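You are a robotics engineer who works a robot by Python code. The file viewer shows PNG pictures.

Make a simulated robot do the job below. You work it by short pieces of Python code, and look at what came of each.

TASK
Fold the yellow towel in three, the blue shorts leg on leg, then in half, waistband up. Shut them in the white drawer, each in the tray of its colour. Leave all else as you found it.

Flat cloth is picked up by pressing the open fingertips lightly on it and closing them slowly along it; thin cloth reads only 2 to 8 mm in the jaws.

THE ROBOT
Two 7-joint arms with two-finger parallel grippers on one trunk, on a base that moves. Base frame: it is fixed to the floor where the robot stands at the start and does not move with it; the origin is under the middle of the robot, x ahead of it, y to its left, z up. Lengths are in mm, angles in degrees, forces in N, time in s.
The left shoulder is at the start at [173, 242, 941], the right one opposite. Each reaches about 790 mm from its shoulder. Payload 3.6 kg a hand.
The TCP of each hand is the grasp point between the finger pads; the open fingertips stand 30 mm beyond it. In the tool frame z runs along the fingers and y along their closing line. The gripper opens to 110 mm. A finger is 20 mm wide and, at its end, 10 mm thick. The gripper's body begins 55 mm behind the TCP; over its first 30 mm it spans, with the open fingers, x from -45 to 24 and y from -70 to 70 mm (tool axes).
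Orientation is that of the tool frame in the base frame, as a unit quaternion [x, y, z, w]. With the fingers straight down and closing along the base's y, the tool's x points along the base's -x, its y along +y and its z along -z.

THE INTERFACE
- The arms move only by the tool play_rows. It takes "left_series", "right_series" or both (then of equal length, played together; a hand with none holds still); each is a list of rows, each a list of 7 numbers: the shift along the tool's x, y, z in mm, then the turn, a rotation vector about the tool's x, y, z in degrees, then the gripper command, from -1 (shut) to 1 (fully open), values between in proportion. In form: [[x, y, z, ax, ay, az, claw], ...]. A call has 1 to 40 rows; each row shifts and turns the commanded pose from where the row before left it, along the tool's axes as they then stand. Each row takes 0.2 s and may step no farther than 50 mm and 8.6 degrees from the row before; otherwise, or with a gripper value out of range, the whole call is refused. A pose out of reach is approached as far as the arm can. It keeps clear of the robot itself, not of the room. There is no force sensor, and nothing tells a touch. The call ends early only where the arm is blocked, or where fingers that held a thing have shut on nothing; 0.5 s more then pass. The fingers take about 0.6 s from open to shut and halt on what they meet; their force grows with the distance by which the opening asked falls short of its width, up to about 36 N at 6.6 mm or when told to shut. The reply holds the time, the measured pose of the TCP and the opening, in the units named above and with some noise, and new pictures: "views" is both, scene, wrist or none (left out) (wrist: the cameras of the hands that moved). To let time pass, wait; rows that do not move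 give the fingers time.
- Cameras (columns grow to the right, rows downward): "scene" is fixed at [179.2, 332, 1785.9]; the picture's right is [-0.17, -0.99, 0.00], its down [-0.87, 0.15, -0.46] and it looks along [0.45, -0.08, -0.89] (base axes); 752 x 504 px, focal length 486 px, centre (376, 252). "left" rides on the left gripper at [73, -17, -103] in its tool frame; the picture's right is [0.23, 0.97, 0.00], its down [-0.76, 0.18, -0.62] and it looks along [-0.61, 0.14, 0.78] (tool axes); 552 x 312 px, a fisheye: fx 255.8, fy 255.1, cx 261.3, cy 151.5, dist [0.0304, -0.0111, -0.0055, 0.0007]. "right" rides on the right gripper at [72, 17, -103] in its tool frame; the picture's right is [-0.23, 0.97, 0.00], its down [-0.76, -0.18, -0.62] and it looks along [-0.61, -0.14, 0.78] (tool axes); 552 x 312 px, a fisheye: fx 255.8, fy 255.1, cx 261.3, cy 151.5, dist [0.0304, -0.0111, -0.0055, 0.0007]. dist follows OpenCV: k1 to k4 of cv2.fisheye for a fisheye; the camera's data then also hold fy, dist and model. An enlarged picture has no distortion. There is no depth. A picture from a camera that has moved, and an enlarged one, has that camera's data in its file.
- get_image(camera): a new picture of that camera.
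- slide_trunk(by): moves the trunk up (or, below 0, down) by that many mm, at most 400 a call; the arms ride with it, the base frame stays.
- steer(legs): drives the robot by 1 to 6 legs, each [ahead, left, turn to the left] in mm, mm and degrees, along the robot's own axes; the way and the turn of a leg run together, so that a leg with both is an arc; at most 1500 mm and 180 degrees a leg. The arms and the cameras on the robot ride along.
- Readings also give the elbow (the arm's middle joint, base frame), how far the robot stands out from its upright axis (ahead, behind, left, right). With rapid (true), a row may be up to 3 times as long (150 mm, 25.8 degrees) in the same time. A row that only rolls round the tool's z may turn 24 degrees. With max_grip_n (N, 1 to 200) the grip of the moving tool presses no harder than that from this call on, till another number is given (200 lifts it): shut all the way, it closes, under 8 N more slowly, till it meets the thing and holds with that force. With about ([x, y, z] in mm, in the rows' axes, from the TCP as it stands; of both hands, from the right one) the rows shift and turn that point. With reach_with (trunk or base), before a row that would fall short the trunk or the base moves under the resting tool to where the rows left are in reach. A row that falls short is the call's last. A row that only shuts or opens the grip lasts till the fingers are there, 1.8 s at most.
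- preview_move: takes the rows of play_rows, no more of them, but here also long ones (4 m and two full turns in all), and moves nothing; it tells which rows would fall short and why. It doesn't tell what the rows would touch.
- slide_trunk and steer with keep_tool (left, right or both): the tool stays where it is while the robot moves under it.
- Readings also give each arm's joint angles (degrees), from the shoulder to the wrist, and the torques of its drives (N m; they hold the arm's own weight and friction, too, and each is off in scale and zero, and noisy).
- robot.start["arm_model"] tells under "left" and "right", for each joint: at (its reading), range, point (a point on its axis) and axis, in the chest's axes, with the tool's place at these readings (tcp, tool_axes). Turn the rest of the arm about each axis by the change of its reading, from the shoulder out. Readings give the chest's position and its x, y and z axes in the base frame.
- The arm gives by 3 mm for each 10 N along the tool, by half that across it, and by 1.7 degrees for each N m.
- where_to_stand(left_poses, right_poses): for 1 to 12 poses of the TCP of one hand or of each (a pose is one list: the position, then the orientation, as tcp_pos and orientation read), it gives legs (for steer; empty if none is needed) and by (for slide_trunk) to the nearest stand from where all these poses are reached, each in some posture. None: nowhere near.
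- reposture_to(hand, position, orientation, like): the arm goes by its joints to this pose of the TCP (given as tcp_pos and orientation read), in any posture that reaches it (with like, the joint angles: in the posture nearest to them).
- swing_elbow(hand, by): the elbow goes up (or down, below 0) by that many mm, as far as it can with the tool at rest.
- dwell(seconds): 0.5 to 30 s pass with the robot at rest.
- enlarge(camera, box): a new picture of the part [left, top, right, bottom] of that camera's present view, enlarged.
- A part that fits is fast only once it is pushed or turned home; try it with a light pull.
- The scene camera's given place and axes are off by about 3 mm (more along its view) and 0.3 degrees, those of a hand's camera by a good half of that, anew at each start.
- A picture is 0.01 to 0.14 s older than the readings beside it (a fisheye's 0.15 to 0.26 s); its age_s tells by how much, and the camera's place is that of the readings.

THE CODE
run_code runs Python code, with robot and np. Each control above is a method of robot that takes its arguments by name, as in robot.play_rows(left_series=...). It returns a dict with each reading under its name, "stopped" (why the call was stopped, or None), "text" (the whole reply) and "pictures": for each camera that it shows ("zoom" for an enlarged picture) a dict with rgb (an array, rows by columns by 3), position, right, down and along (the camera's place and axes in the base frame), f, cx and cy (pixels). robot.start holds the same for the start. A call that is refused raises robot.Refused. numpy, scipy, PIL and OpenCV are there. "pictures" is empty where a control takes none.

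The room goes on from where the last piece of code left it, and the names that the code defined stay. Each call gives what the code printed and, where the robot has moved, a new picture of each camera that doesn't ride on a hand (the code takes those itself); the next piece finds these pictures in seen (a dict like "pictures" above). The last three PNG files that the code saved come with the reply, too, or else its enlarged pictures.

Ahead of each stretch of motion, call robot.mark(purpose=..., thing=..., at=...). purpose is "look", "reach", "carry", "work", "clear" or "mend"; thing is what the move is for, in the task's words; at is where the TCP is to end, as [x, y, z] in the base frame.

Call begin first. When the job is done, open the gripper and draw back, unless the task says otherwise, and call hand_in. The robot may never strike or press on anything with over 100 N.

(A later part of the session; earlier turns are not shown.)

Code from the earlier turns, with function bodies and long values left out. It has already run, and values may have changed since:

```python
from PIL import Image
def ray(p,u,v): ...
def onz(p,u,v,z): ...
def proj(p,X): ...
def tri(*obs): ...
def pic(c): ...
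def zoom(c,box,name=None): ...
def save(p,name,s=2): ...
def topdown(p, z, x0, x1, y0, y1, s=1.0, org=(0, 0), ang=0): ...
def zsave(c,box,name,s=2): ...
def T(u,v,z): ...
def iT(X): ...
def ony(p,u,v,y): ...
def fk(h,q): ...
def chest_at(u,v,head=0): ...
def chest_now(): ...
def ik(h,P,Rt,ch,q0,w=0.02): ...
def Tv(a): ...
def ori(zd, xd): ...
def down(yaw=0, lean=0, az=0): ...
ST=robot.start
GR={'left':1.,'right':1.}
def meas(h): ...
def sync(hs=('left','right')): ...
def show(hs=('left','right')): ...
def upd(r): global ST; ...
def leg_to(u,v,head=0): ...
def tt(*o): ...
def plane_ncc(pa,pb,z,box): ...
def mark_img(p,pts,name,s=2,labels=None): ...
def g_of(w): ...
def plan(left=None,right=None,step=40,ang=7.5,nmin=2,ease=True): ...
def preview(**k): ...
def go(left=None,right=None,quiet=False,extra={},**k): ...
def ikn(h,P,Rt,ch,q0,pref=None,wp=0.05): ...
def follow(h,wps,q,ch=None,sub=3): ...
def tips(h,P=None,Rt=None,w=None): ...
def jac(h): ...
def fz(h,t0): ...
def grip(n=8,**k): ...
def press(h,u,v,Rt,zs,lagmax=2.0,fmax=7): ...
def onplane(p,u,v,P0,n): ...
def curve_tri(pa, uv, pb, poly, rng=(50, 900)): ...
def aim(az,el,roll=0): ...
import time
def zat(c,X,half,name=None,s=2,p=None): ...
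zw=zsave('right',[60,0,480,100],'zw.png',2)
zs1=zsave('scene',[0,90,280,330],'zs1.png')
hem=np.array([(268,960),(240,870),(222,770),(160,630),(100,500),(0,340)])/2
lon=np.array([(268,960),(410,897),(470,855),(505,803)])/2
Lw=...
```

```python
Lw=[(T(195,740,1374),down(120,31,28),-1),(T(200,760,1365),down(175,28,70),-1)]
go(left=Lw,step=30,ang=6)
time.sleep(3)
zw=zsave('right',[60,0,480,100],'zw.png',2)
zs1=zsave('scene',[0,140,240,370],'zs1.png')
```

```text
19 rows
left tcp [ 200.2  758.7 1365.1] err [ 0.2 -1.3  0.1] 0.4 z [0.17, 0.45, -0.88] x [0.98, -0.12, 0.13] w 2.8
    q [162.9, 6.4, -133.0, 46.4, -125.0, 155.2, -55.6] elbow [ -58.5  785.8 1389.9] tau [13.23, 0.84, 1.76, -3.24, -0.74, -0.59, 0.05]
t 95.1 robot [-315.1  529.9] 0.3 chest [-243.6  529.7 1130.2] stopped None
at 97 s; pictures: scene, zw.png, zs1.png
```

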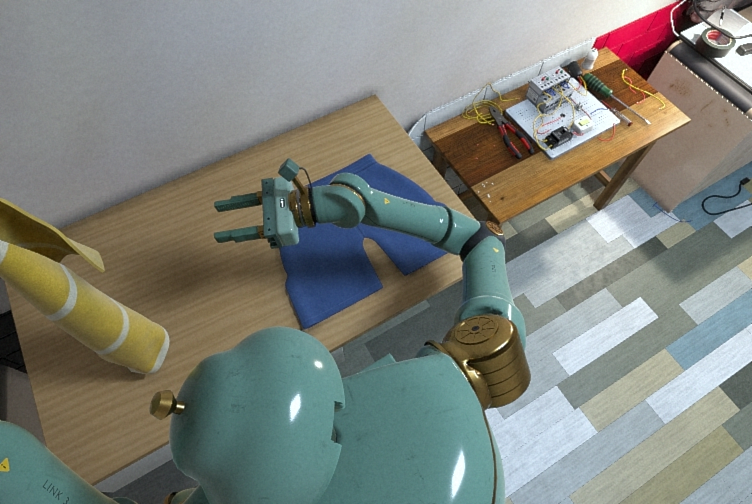

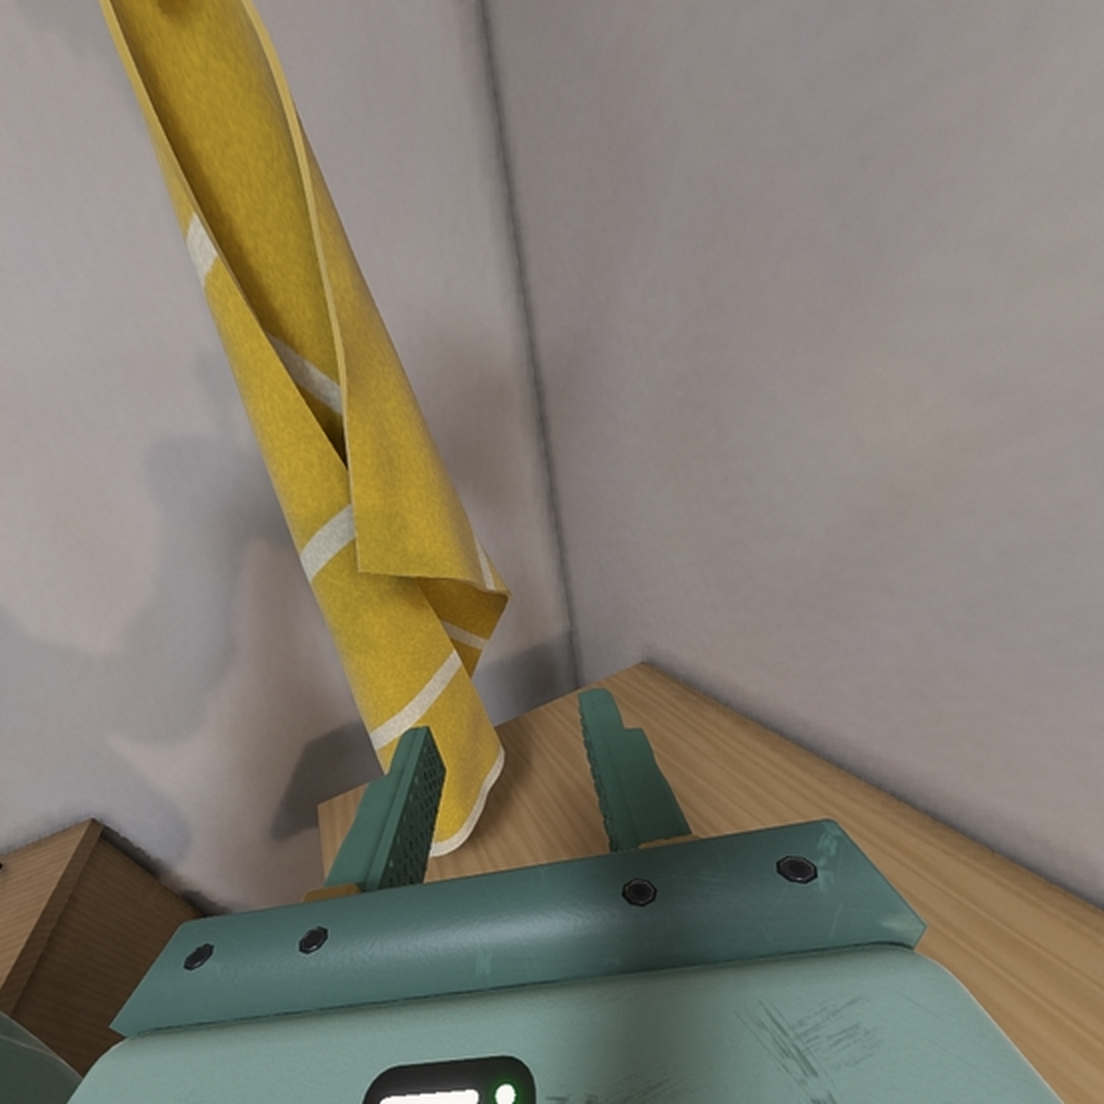

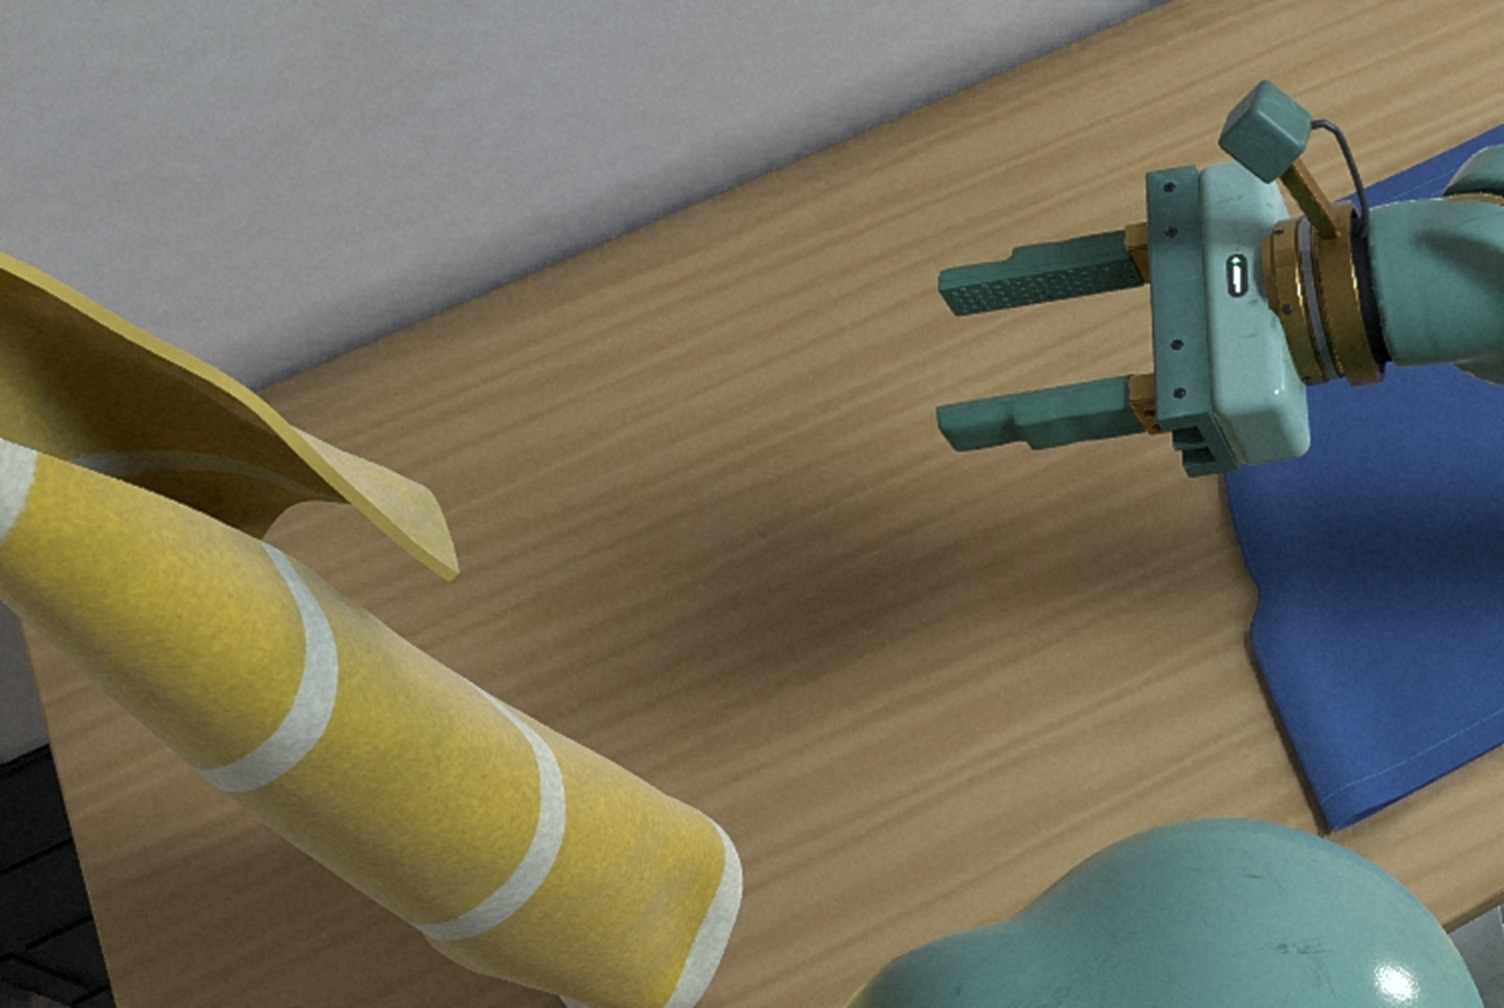

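```python
C2,e=tri((zs1,454/2,577/2),(zw,358/2,572/2));print(iT(C2),e)
hem=np.array([(454,577),(380,515),(300,445),(240,393),(120,325),(0,260)])/2
for uv in [(355,520),(349,460),(341,380)]: print('hem',curve_tri(zw,np.array(uv)/2,zs1,hem))
lon=np.array([(459,574),(432,490),(390,470),(310,435)])/2
for uv in [(390,575),(420,577),(450,579)]: print('long',curve_tri(zw,np.array(uv)/2,zs1,lon))
print(tt((zs1,432/2,490/2),(zw,425/2,577/2)),tt((zs1,432/2,490/2),(zw,460/2,580/2)))
zw2=zsave('right',[60,0,480,100],'zw.png',2)
```

```text
[ 179.1  709.  1116.7] [2.2, 2.2]
hem (array([ 187.9,  712.5, 1139.5]), np.float64(0.4))
hem (array([ 197.6,  716.3, 1165. ]), np.float64(0.2))
hem (array([ 209.1,  720.6, 1195.2]), np.float64(0.2))
long (array([ 194.8,  710.4, 1107.5]), np.float64(0.3))
long (array([ 212.5,  712.2, 1100.1]), np.float64(0.2))
long (array([ 231.3,  714. , 1092.2]), np.float64(0.2))
(array([ 220.5,  709. , 1104.1]), [6.9, 6.9]) (array([ 238.7,  714.3, 1090. ]), [1.2, 1.2])
at 97 s; pictures: zw.png
```

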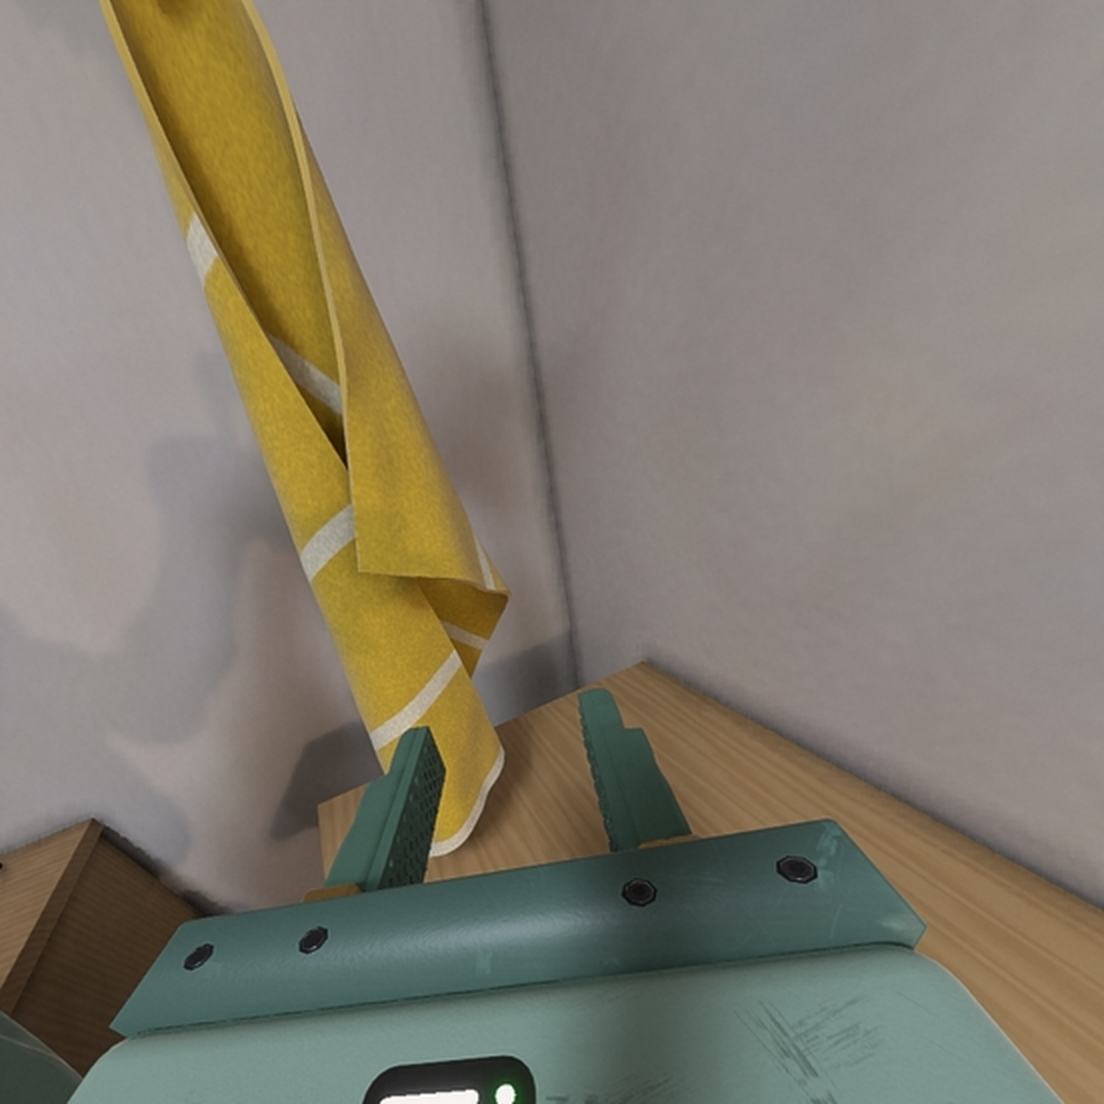

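```python
Rg=aim(33,18);zg_=Rg.apply([0,0,1])
Rw=[(C2-62*zg_,Rg,g_of(38))]
follow('right',[w[:2] for w in Rw]+[(C2,Rg)],np.array(ST['right_joint angles']))
o,_=plan(right=Rw+[(C2,Rg,g_of(38))],step=30,ang=6.5);t=robot.preview_move(**o)['text'];print(t)
if 'every row' in t:
    robot.mark(purpose='reach',thing='yellow towel',at=C2.tolist())
    go(right=Rw,step=30,ang=6.5)
    a1=zat('right',C2,70,'a1.png');a2=zat('scene',C2,50,'a2.png')
```

```text
right [ 129.6  676.9 1097.5] [   9.  -22.  -40.  116. -163.   18.  -46.] 57.3 elbow [-218.  422.  843.]
right [ 179.1  709.  1116.7] [  25.  -22.  -36.  104. -163.   17.  -36.] 72.3 elbow [-136.  421.  856.]
right hand would fall short: row 3, 4, 5, 6, 7, 8, 9 (row 3: joint 5 at its end (1 is at the shoulder); short by 8.0 mm and 2.0 degrees; another posture of the arm reaches the last pose; with reach_with the robot looks for a place from which the rows are in reach)
at 97 s; pictures: scene
```

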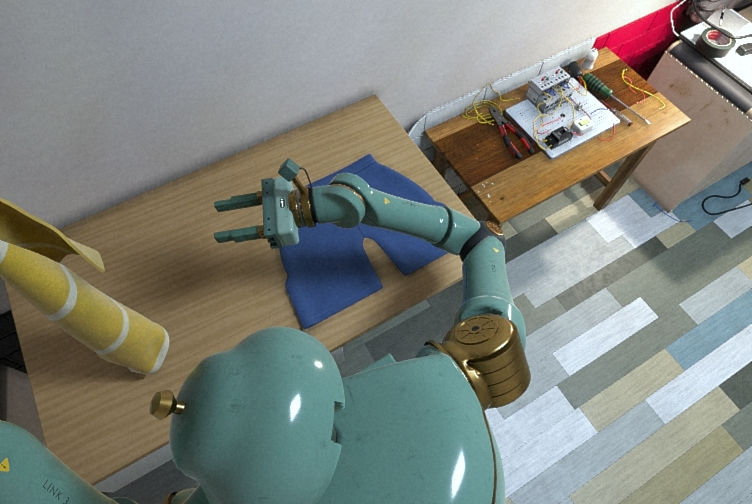

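```python
for az,el in [(50,-15),(55,-10),(60,-5),(60,5),(45,-25),(66,10)]:
    Rg=aim(az,el);zg_=Rg.apply([0,0,1])
    Rw=[(C2-62*zg_,Rg,g_of(44)),(C2,Rg,g_of(44))]
    print(az,el);follow('right',[w[:2] for w in Rw],np.array(ST['right_joint angles']))
    o,_=plan(right=Rw,step=30,ang=6.5);print(robot.preview_move(**o)['text'][:150])
```

```text
50 -15
right [ 140.6  663.2 1132.7] [ 125.   15.  -97.  120. -163.   59.   75.] 15.6 elbow [  62.  239. 1245.]
right [ 179.1  709.  1116.7] [ 121.    6.  -99.  106. -163.   52.   75.] 15.0 elbow [  73.  284. 1228.]
right hand would fall short: row 5, 6, 7, 8 (row 5: joint 5 at its end (1 is at the shoulder); short by 26.0 mm and 3.0 degrees; another posture of th
55 -10
right [ 144.1  659.  1127.4] [  98.   19.  -76.  120. -163.   59.   46.] 25.7 elbow [  82.  217. 1114.]
right [ 179.1  709.  1116.7] [  98.   10.  -79.  106. -163.   52.   46.] 24.1 elbow [  89.  266. 1111.]
right hand would fall short: row 5, 6, 7, 8 (row 5: joint 5 at its end (1 is at the shoulder); short by 16.0 mm and 1.0 degrees; another posture of th
60 -5
right [ 148.2  655.5 1122.1] [  71.   13.  -56.  120. -163.   59.   16.] 16.9 elbow [ 51. 244. 981.]
right [ 179.1  709.  1116.7] [  74.    4.  -59.  106. -163.   52.   16.] 16.1 elbow [ 60. 291. 992.]
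right hand would fall short: row 6, 7 (row 6: joint 5 at its end (1 is at the shoulder); short by 21.0 mm and 1.0 degrees; another posture of the arm 
60 5
right [ 148.2  655.5 1111.3] [  40.   -7.  -36.  120. -163.   59.  -23.] 13.6 elbow [-56. 344. 867.]
right [ 179.1  709.  1116.7] [  46.  -14.  -38.  106. -163.   52.  -23.] 13.1 elbow [-38. 382. 892.]
right hand would fall short: row 6, 7 (row 6: joint 5 at its end (1 is at the shoulder); short by 21.0 mm and 2.0 degrees; another posture of the arm 
45 -25
right [ 139.3  669.3 1142.9] [ 115.   10.  -83.  116. -158.   79.   53.] 0.0 elbow [  80.  266. 1201.]
right [ 179.1  709.  1116.7] [ 128.    3. -101.  104. -151.   57.   73.] 0.0 elbow [  60.  304. 1258.]
every row is in reach
66 10
right [ 154.2  653.2 1105.9] [  46.    2.  -42.  117. -152.   43.  -13.] 0.0 elbow [-30. 296. 879.]
right [ 179.1  709.  1116.7] [  52.   -5.  -45.  105. -154.   38.  -11.] 0.0 elbow [ -8. 339. 905.]
every row is in reach
at 97 s; pictures: scene
```

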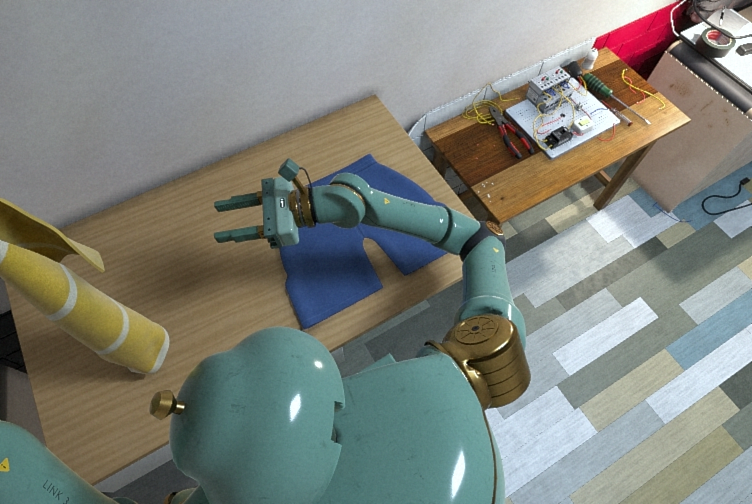

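```python
eh=Tv([0.35,0.14,0.92]);elg=Tv([0.89,0.08,-0.44])
Rg=aim(45,-25);zg_=Rg.apply([0,0,1])
Pg=C2+14*elg+11*eh-16*zg_;print(iT(Pg))
Rw=[(Pg-55*zg_,Rg,g_of(46))]
o,_=plan(right=Rw+[(Pg,Rg,g_of(46))],step=30,ang=6.5);t=robot.preview_move(**o)['text'];print(t)
if 'every row' in t:
    robot.mark(purpose='reach',thing='yellow towel',at=Pg.tolist())
    go(right=Rw,step=30,ang=6.5)
    a1=zat('right',C2,70,'a1.png');a2=zat('scene',C2,50,'a2.png')
```

```text
[ 185.1  701.4 1127.4]
every row is in reach
8 rows
right tcp [ 148.6  665.5 1152.3] err [-1.2 -0.7  1.7] 0.2 z [0.64, 0.64, -0.42] x [0.3, 0.3, 0.91] w 47.1
    q [106.0, 8.6, -73.1, 114.8, -161.8, 86.8, 39.7] elbow [  87.9  271.  1158. ] tau [15.44, 0.97, 6.95, 0.58, -0.86, -0.33, 0.03]
t 98.8 robot [-315.   529.9] 0.3 chest [-243.4  529.8 1129.9] stopped None
at 100 s; pictures: scene, a1.png, a2.png
```

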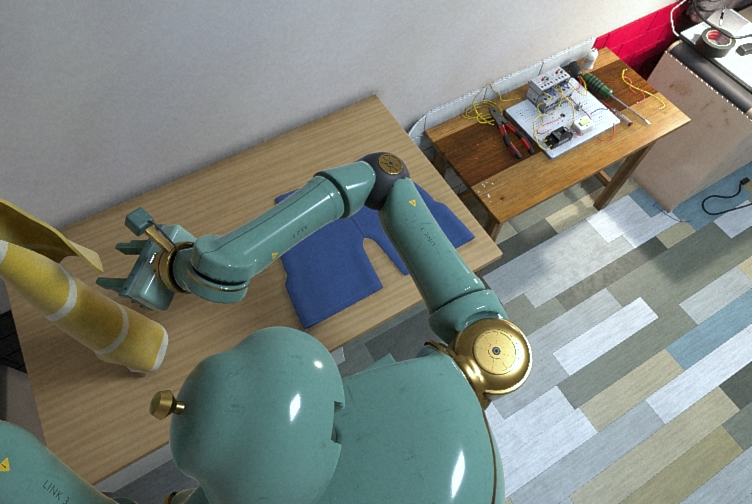

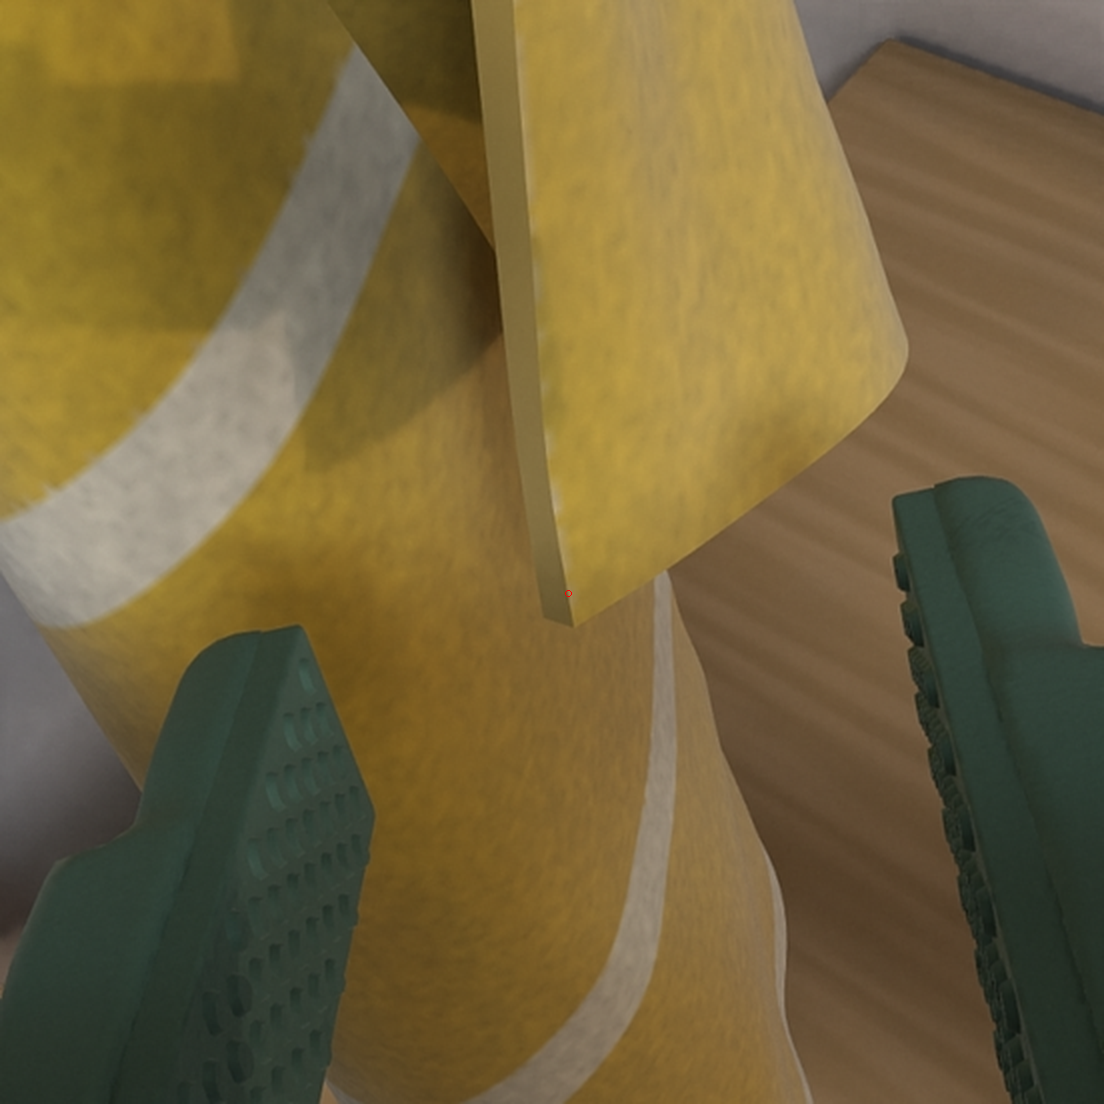

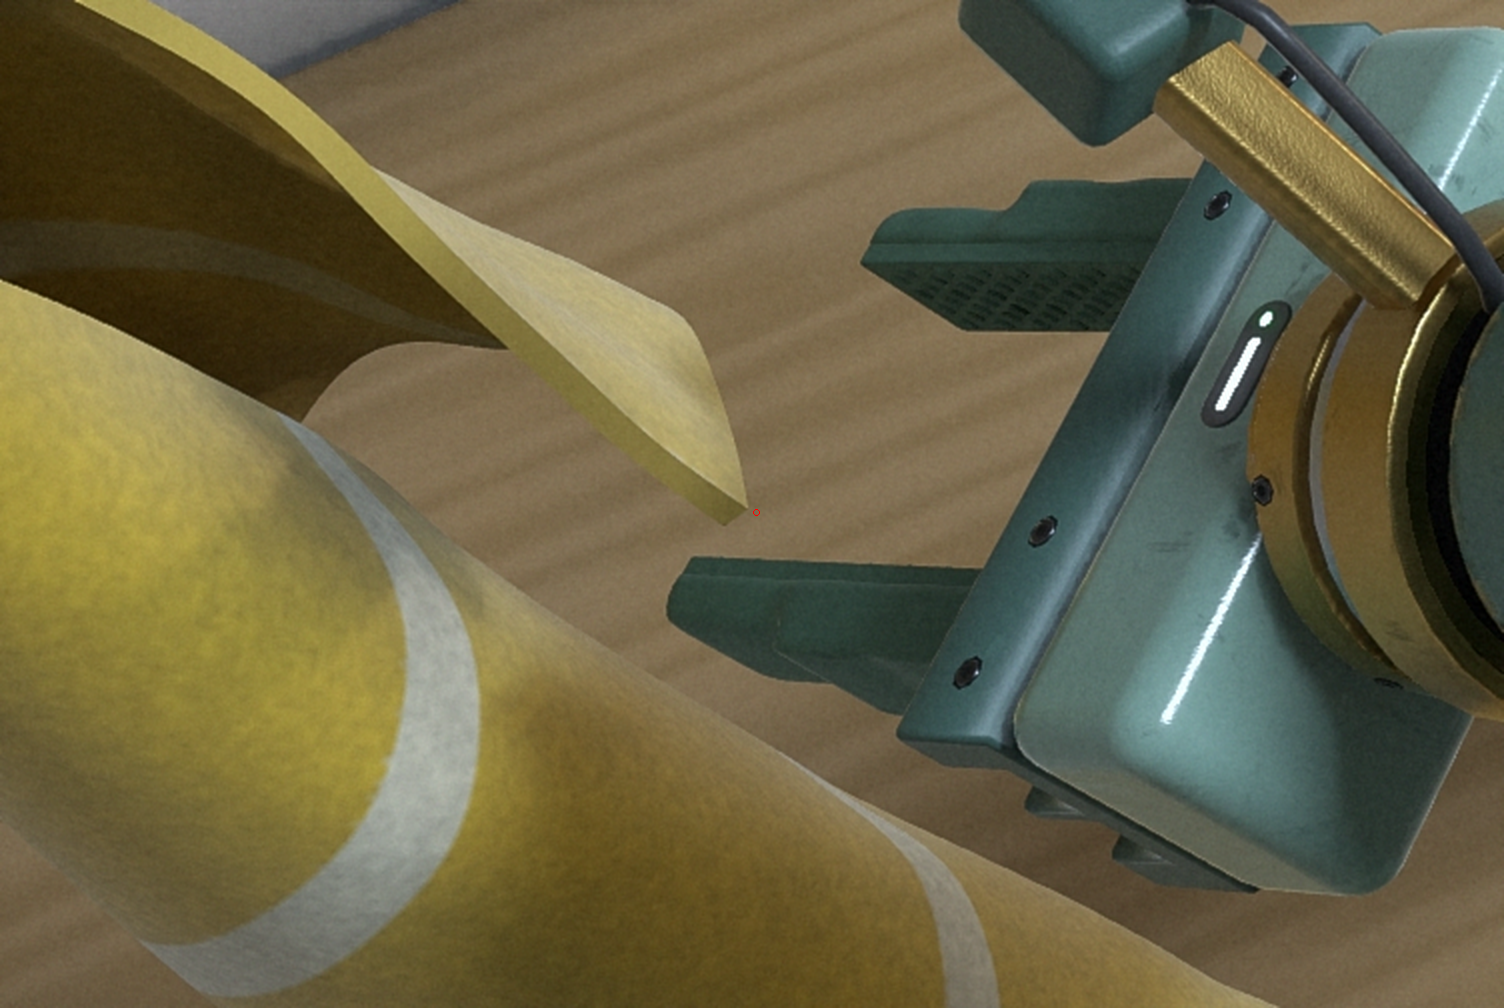

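```python
X,e=tri((zw,358/2,572/2),(a1,560/2,623/2));print(iT(X),e)
X2,e=tri((zw,358/2,572/2),(a1,560/2,623/2),(a2,736/2,517/2));print(iT(X2),e)
p,r=meas('right');print('tool',r.inv().apply(X-p),r.inv().apply(X2-p))
Pg=(X+X2)/2+14*elg+11*eh-16*zg_;print(iT(Pg))
go(right=[(Pg,Rg,GR['right'])],step=18)
a1=zsave('right',[190,30,340,180],'a1.png')
a2=zat('scene',C2,50,'a2.png')
```

```text
[ 176.9  708.5 1115.2] [0.4, 0.4]
[ 178.   710.5 1115.4] [0.7, 2.1, 2.7]
tool [-12.2 -10.3  61.4] [-11.2 -10.9  63.3]
[ 183.5  701.9 1126. ]
5 rows
right tcp [ 182.6  702.6 1127. ] err [-0.9  0.7  1. ] 0.4 z [0.64, 0.65, -0.42] x [0.3, 0.3, 0.91] w 47.1
    q [107.3, 4.2, -80.2, 104.1, -159.8, 75.3, 44.5] elbow [  87.6  295.5 1161.2] tau [16.52, 0.35, 7.81, 0.26, -0.91, -0.29, -0.04]
t 101.0 robot [-315.   529.9] 0.3 chest [-243.7  530.  1130.1] stopped None
at 103 s; pictures: scene, a1.png, a2.png
```

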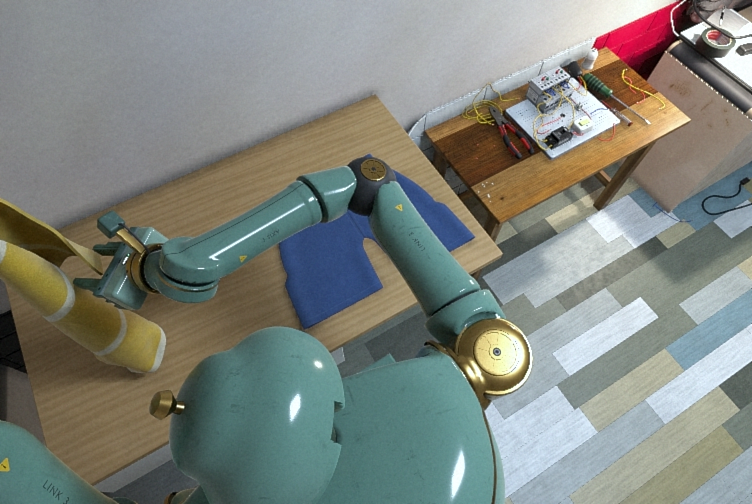

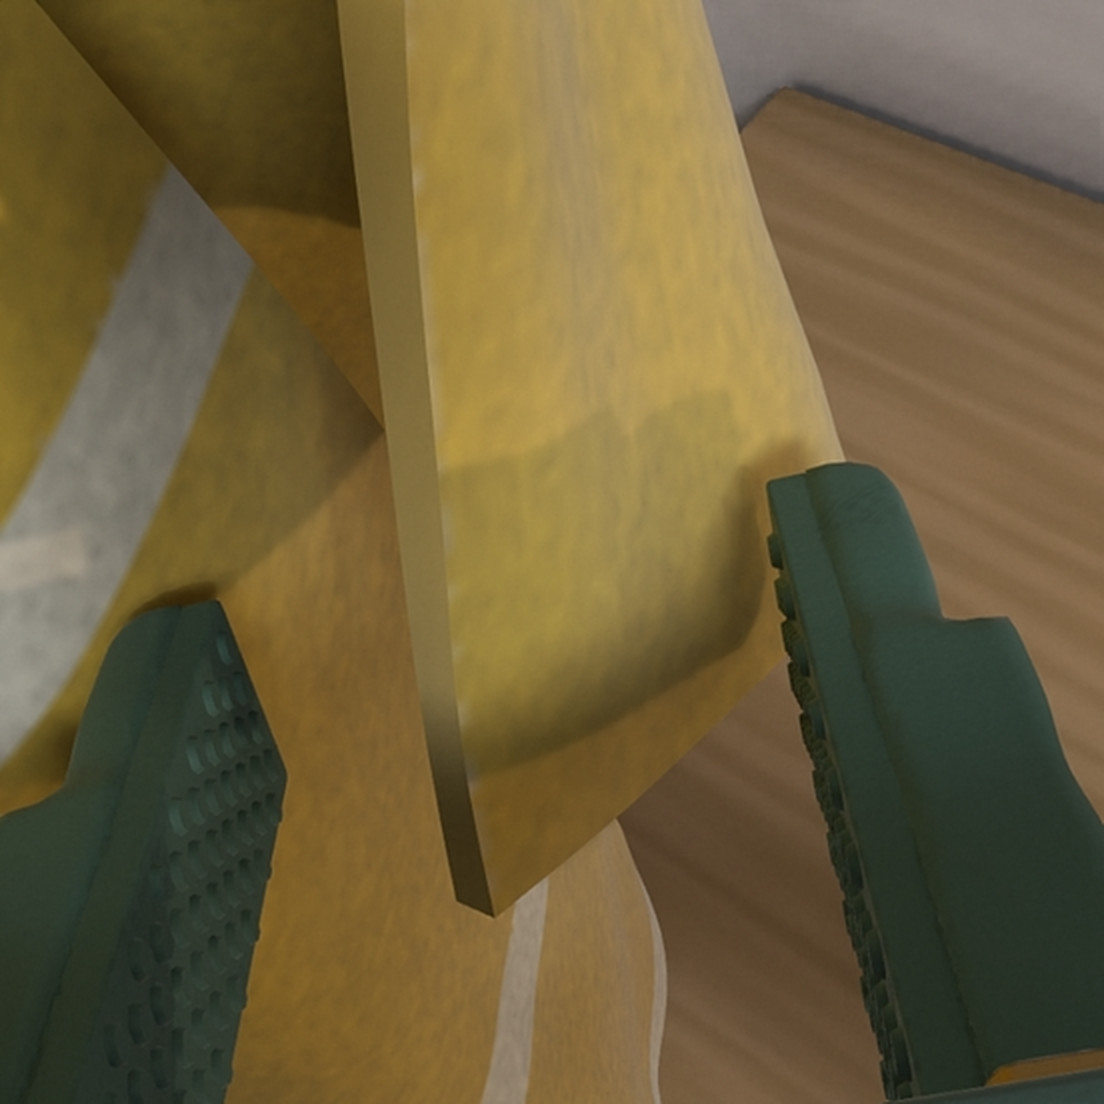

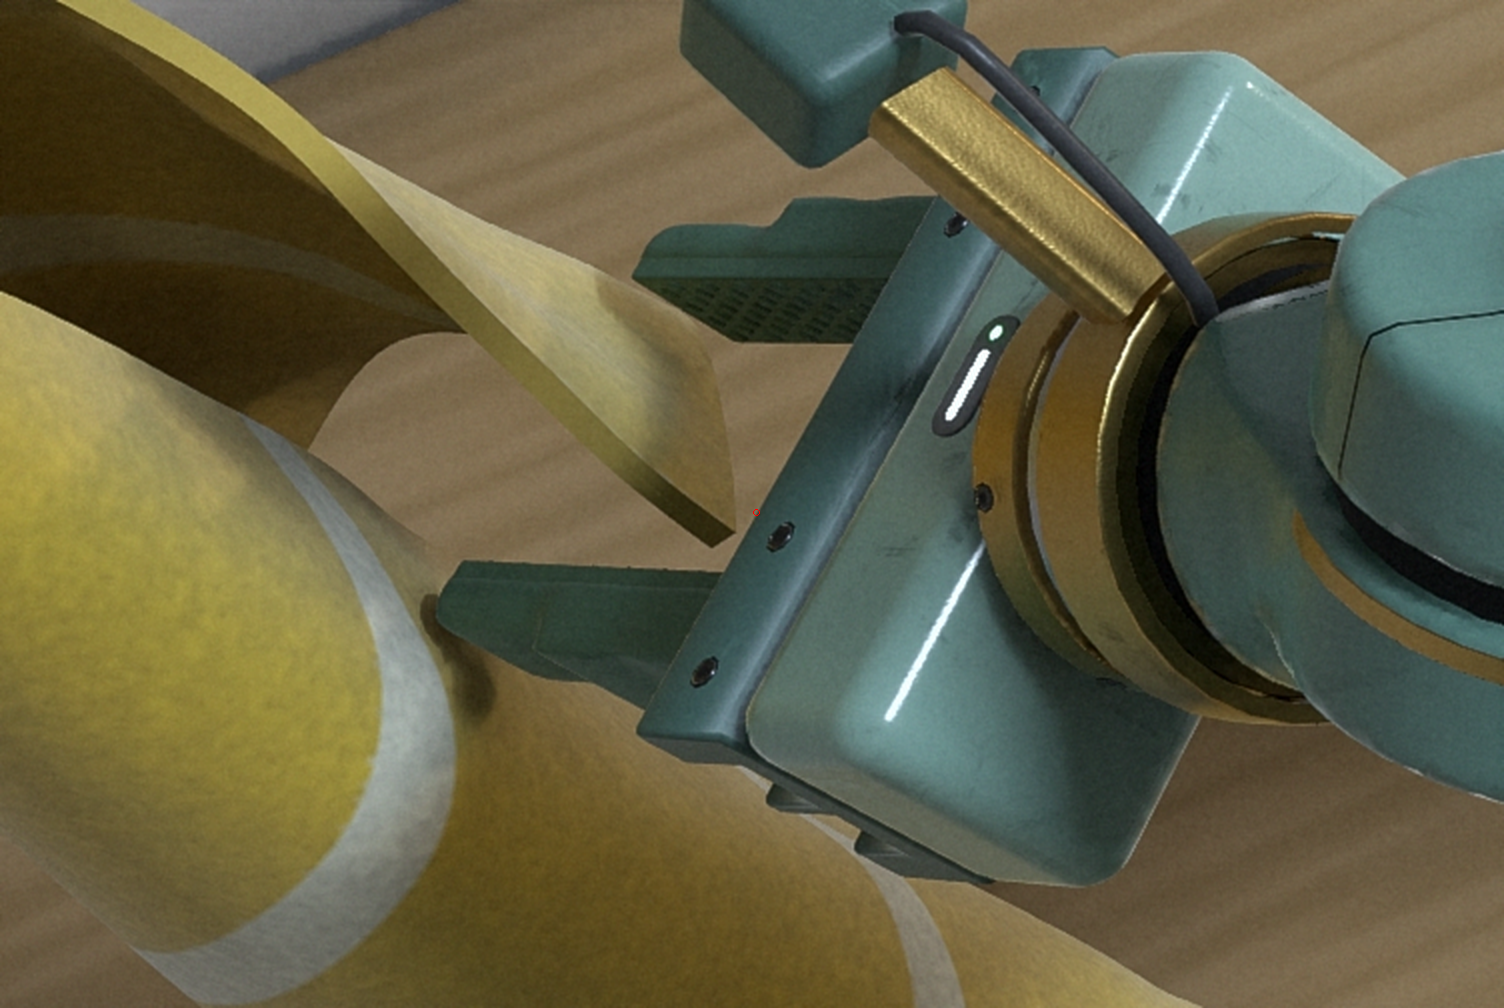

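```python
go(right=[(Pg+Rg.apply([0,5,4]),Rg,-1)],nmin=4,ease=False)
a1=zsave('right',[190,30,340,180],'a1.png')
a2=zat('scene',C2,50,'a2.png')
pl,rl=meas('left');pr,rr=meas('right')
print(np.linalg.norm(pl-pr),np.linalg.norm(pl+rl.apply([0,0,20])-pr-rr.apply([0,0,20])))
```

```text
4 rows
right tcp [ 188.5  701.4 1125.1] err [-1.2  0.4  0.8] 0.1 z [0.64, 0.64, -0.42] x [0.3, 0.3, 0.91] w 3.7
    q [106.9, 4.3, -80.2, 103.3, -159.8, 74.8, 44.2] elbow [  88.2  294.3 1159.1] tau [16.56, 1.05, 7.64, 0.68, -0.89, -0.26, -0.01]
t 104.7 robot [-315.1  529.9] 0.3 chest [-243.6  529.9 1130.1] stopped None
247.1150744086649 237.08021227558862
at 106 s; pictures: scene, a1.png, a2.png
```

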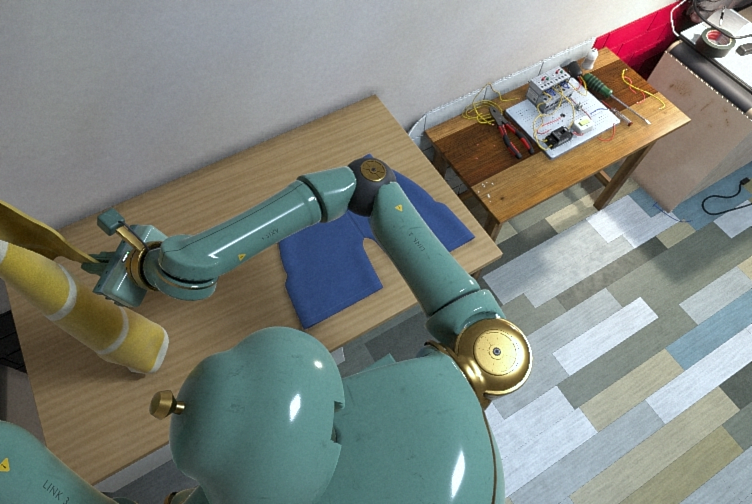

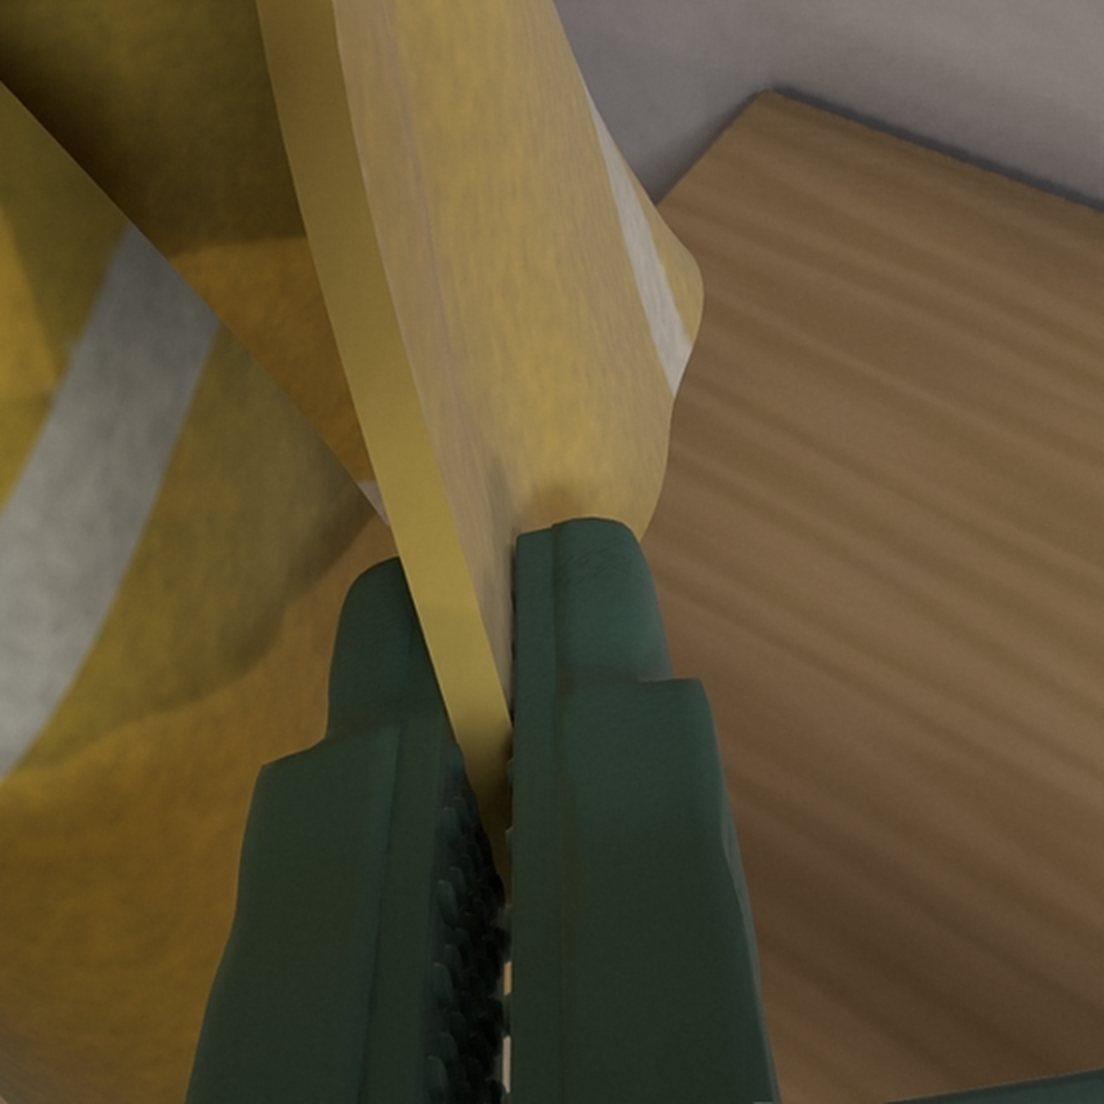

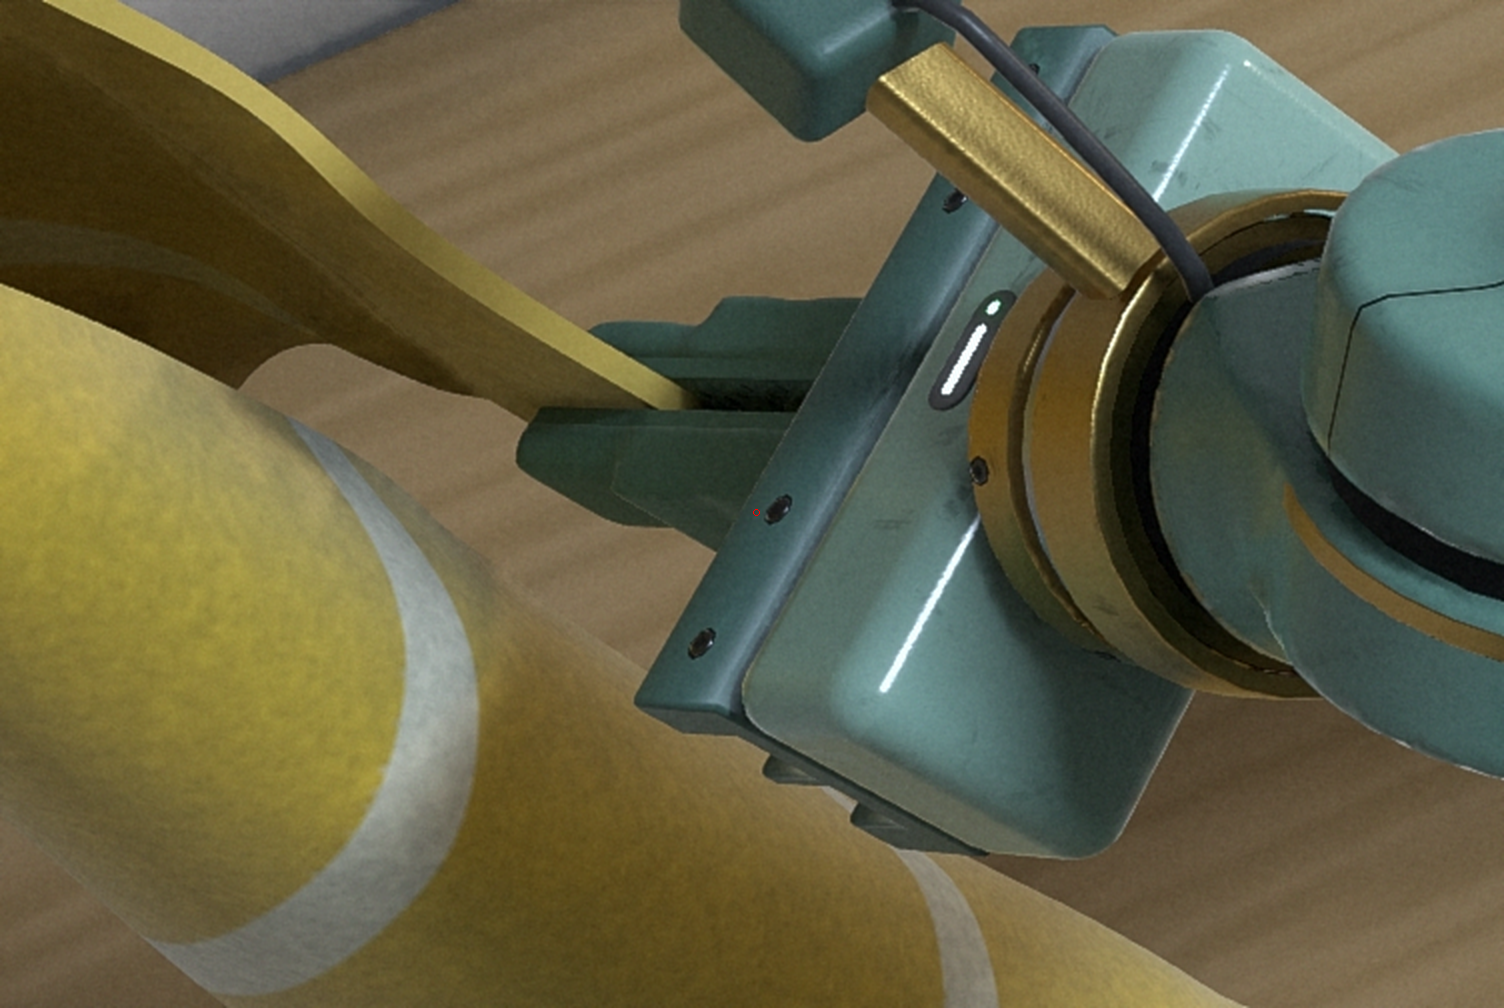

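```python
def U(*a): a=np.array(a,float);return a/np.linalg.norm(a)
Lp=[(175,790,1365),(140,815,1358),(110,822,1345)]
dirs=[U(-0.03,-0.6,-0.8),U(0,-0.9,-0.43),U(0,-1,0)]
LR=[down(147,15,50),down(118,16,-50),down(90,30,-90)]
RR=[down(-120,52,50),down(-103,35,60),down(-90,16,70)]
Lw=[(T(*p),r,-1) for p,r in zip(Lp,LR)]
Rw=[(T(*(np.array(p)+d*k)),r,-1) for p,d,r,k in zip(Lp,dirs,RR,(246,248,252))]
follow('right',[w[:2] for w in Rw],np.array(ST['right_joint angles']));follow('left',[w[:2] for w in Lw],np.array(ST['left_joint angles']))
preview(left=Lw,right=Rw,step=25,ang=6)
o,ps=plan(left=Lw,right=Rw,step=25,ang=6)
print([round(np.linalg.norm(a[0]-b[0])) for a,b in zip(ps['left'],ps['right'])])
print([round(np.linalg.norm(a[0]+a[1].apply([8,0,20])-b[0]-b[1].apply([8,0,15]))) for a,b in zip(ps['left'],ps['right'])])
```

```text
right [ 167.6  642.5 1168.3] [ 121.   14.  -80.  105. -127.   73.   21.] 0.0 elbow [  68.  243. 1232.]
right [ 140.   591.2 1251.1] [ 133.   15.  -75.   90. -100.   94.  -21.] 0.0 elbow [  37.  235. 1292.]
right [ 110.  570. 1345.] [151.   1. -84.  54. -97. 133. -71.] 0.0 elbow [ -20.  310. 1364.]
left [ 175.  790. 1365.] [ 166.   19. -126.   54. -118.  153.  -76.] 0.0 elbow [ -77.  852. 1390.]
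left [ 140.  815. 1358.] [ 162.   39. -107.   65. -111.  150.  -89.] 0.0 elbow [ -89.  946. 1347.]
left [ 110.  822. 1345.] [ 156.   48.  -99.   68.  -99.  152. -110.] 0.0 elbow [ -88.  985. 1309.]
18 rows
every row is in reach
[247, 246, 246, 246, 246, 246, 246, 247, 247, 248, 248, 248, 248, 248, 249, 250, 251, 252]
[229, 228, 227, 226, 225, 225, 224, 224, 223, 223, 222, 221, 220, 220, 220, 221, 223, 223]
at 106 s; pictures: scene
```

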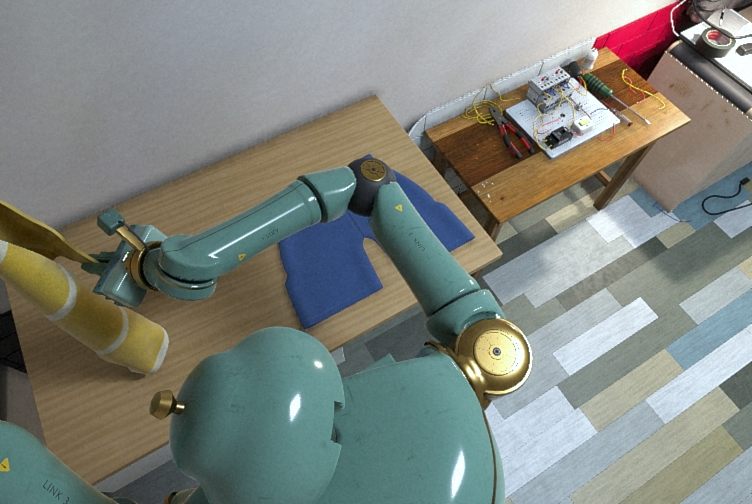

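```python
Rw=[(T(*(np.array(p)+d*k)),r,-1) for p,d,r,k in zip(Lp,dirs,RR,(248,254,260))]
robot.mark(purpose='work',thing='yellow towel',at=Rw[-1][0].tolist())
go(left=Lw,right=Rw,step=25,ang=6)
time.sleep(2)
zs1=zsave('scene',[0,100,330,400],'zs1.png')
Ra=pic('right');La=pic('left');Image.fromarray(np.vstack([Ra['rgb'],La['rgb']])).resize((1104,1248),Image.LANCZOS).save('rl.png')
```

```text
18 rows
left tcp [ 109.8  821.4 1344.9] err [-0.2 -0.6 -0.1] 0.2 z [-0.0, -0.5, -0.87] x [0.0, -0.87, 0.5] w 2.8
    q [160.1, 47.4, -107.3, 68.2, -91.5, 147.1, -109.5] elbow [ -98.5  982.7 1318.9] tau [11.1, -8.56, 4.27, -1.72, 0.39, 0.26, -0.05]
right tcp [ 109.1  562.  1345.4] err [-0.9  0.   0.4] 0.1 z [0.09, 0.26, -0.96] x [-0.01, 0.97, 0.26] w 3.7
    q [151.7, 3.1, -86.1, 55.9, -94.3, 131.1, -70.8] elbow [ -23.5  301.5 1367.1] tau [13.69, 3.28, 4.37, -2.55, 0.02, 0.02, 0.02]
t 110.4 robot [-315.   529.9] 0.3 chest [-243.6  529.9 1130.1] stopped None
at 113 s; pictures: scene, zs1.png, rl.png
```

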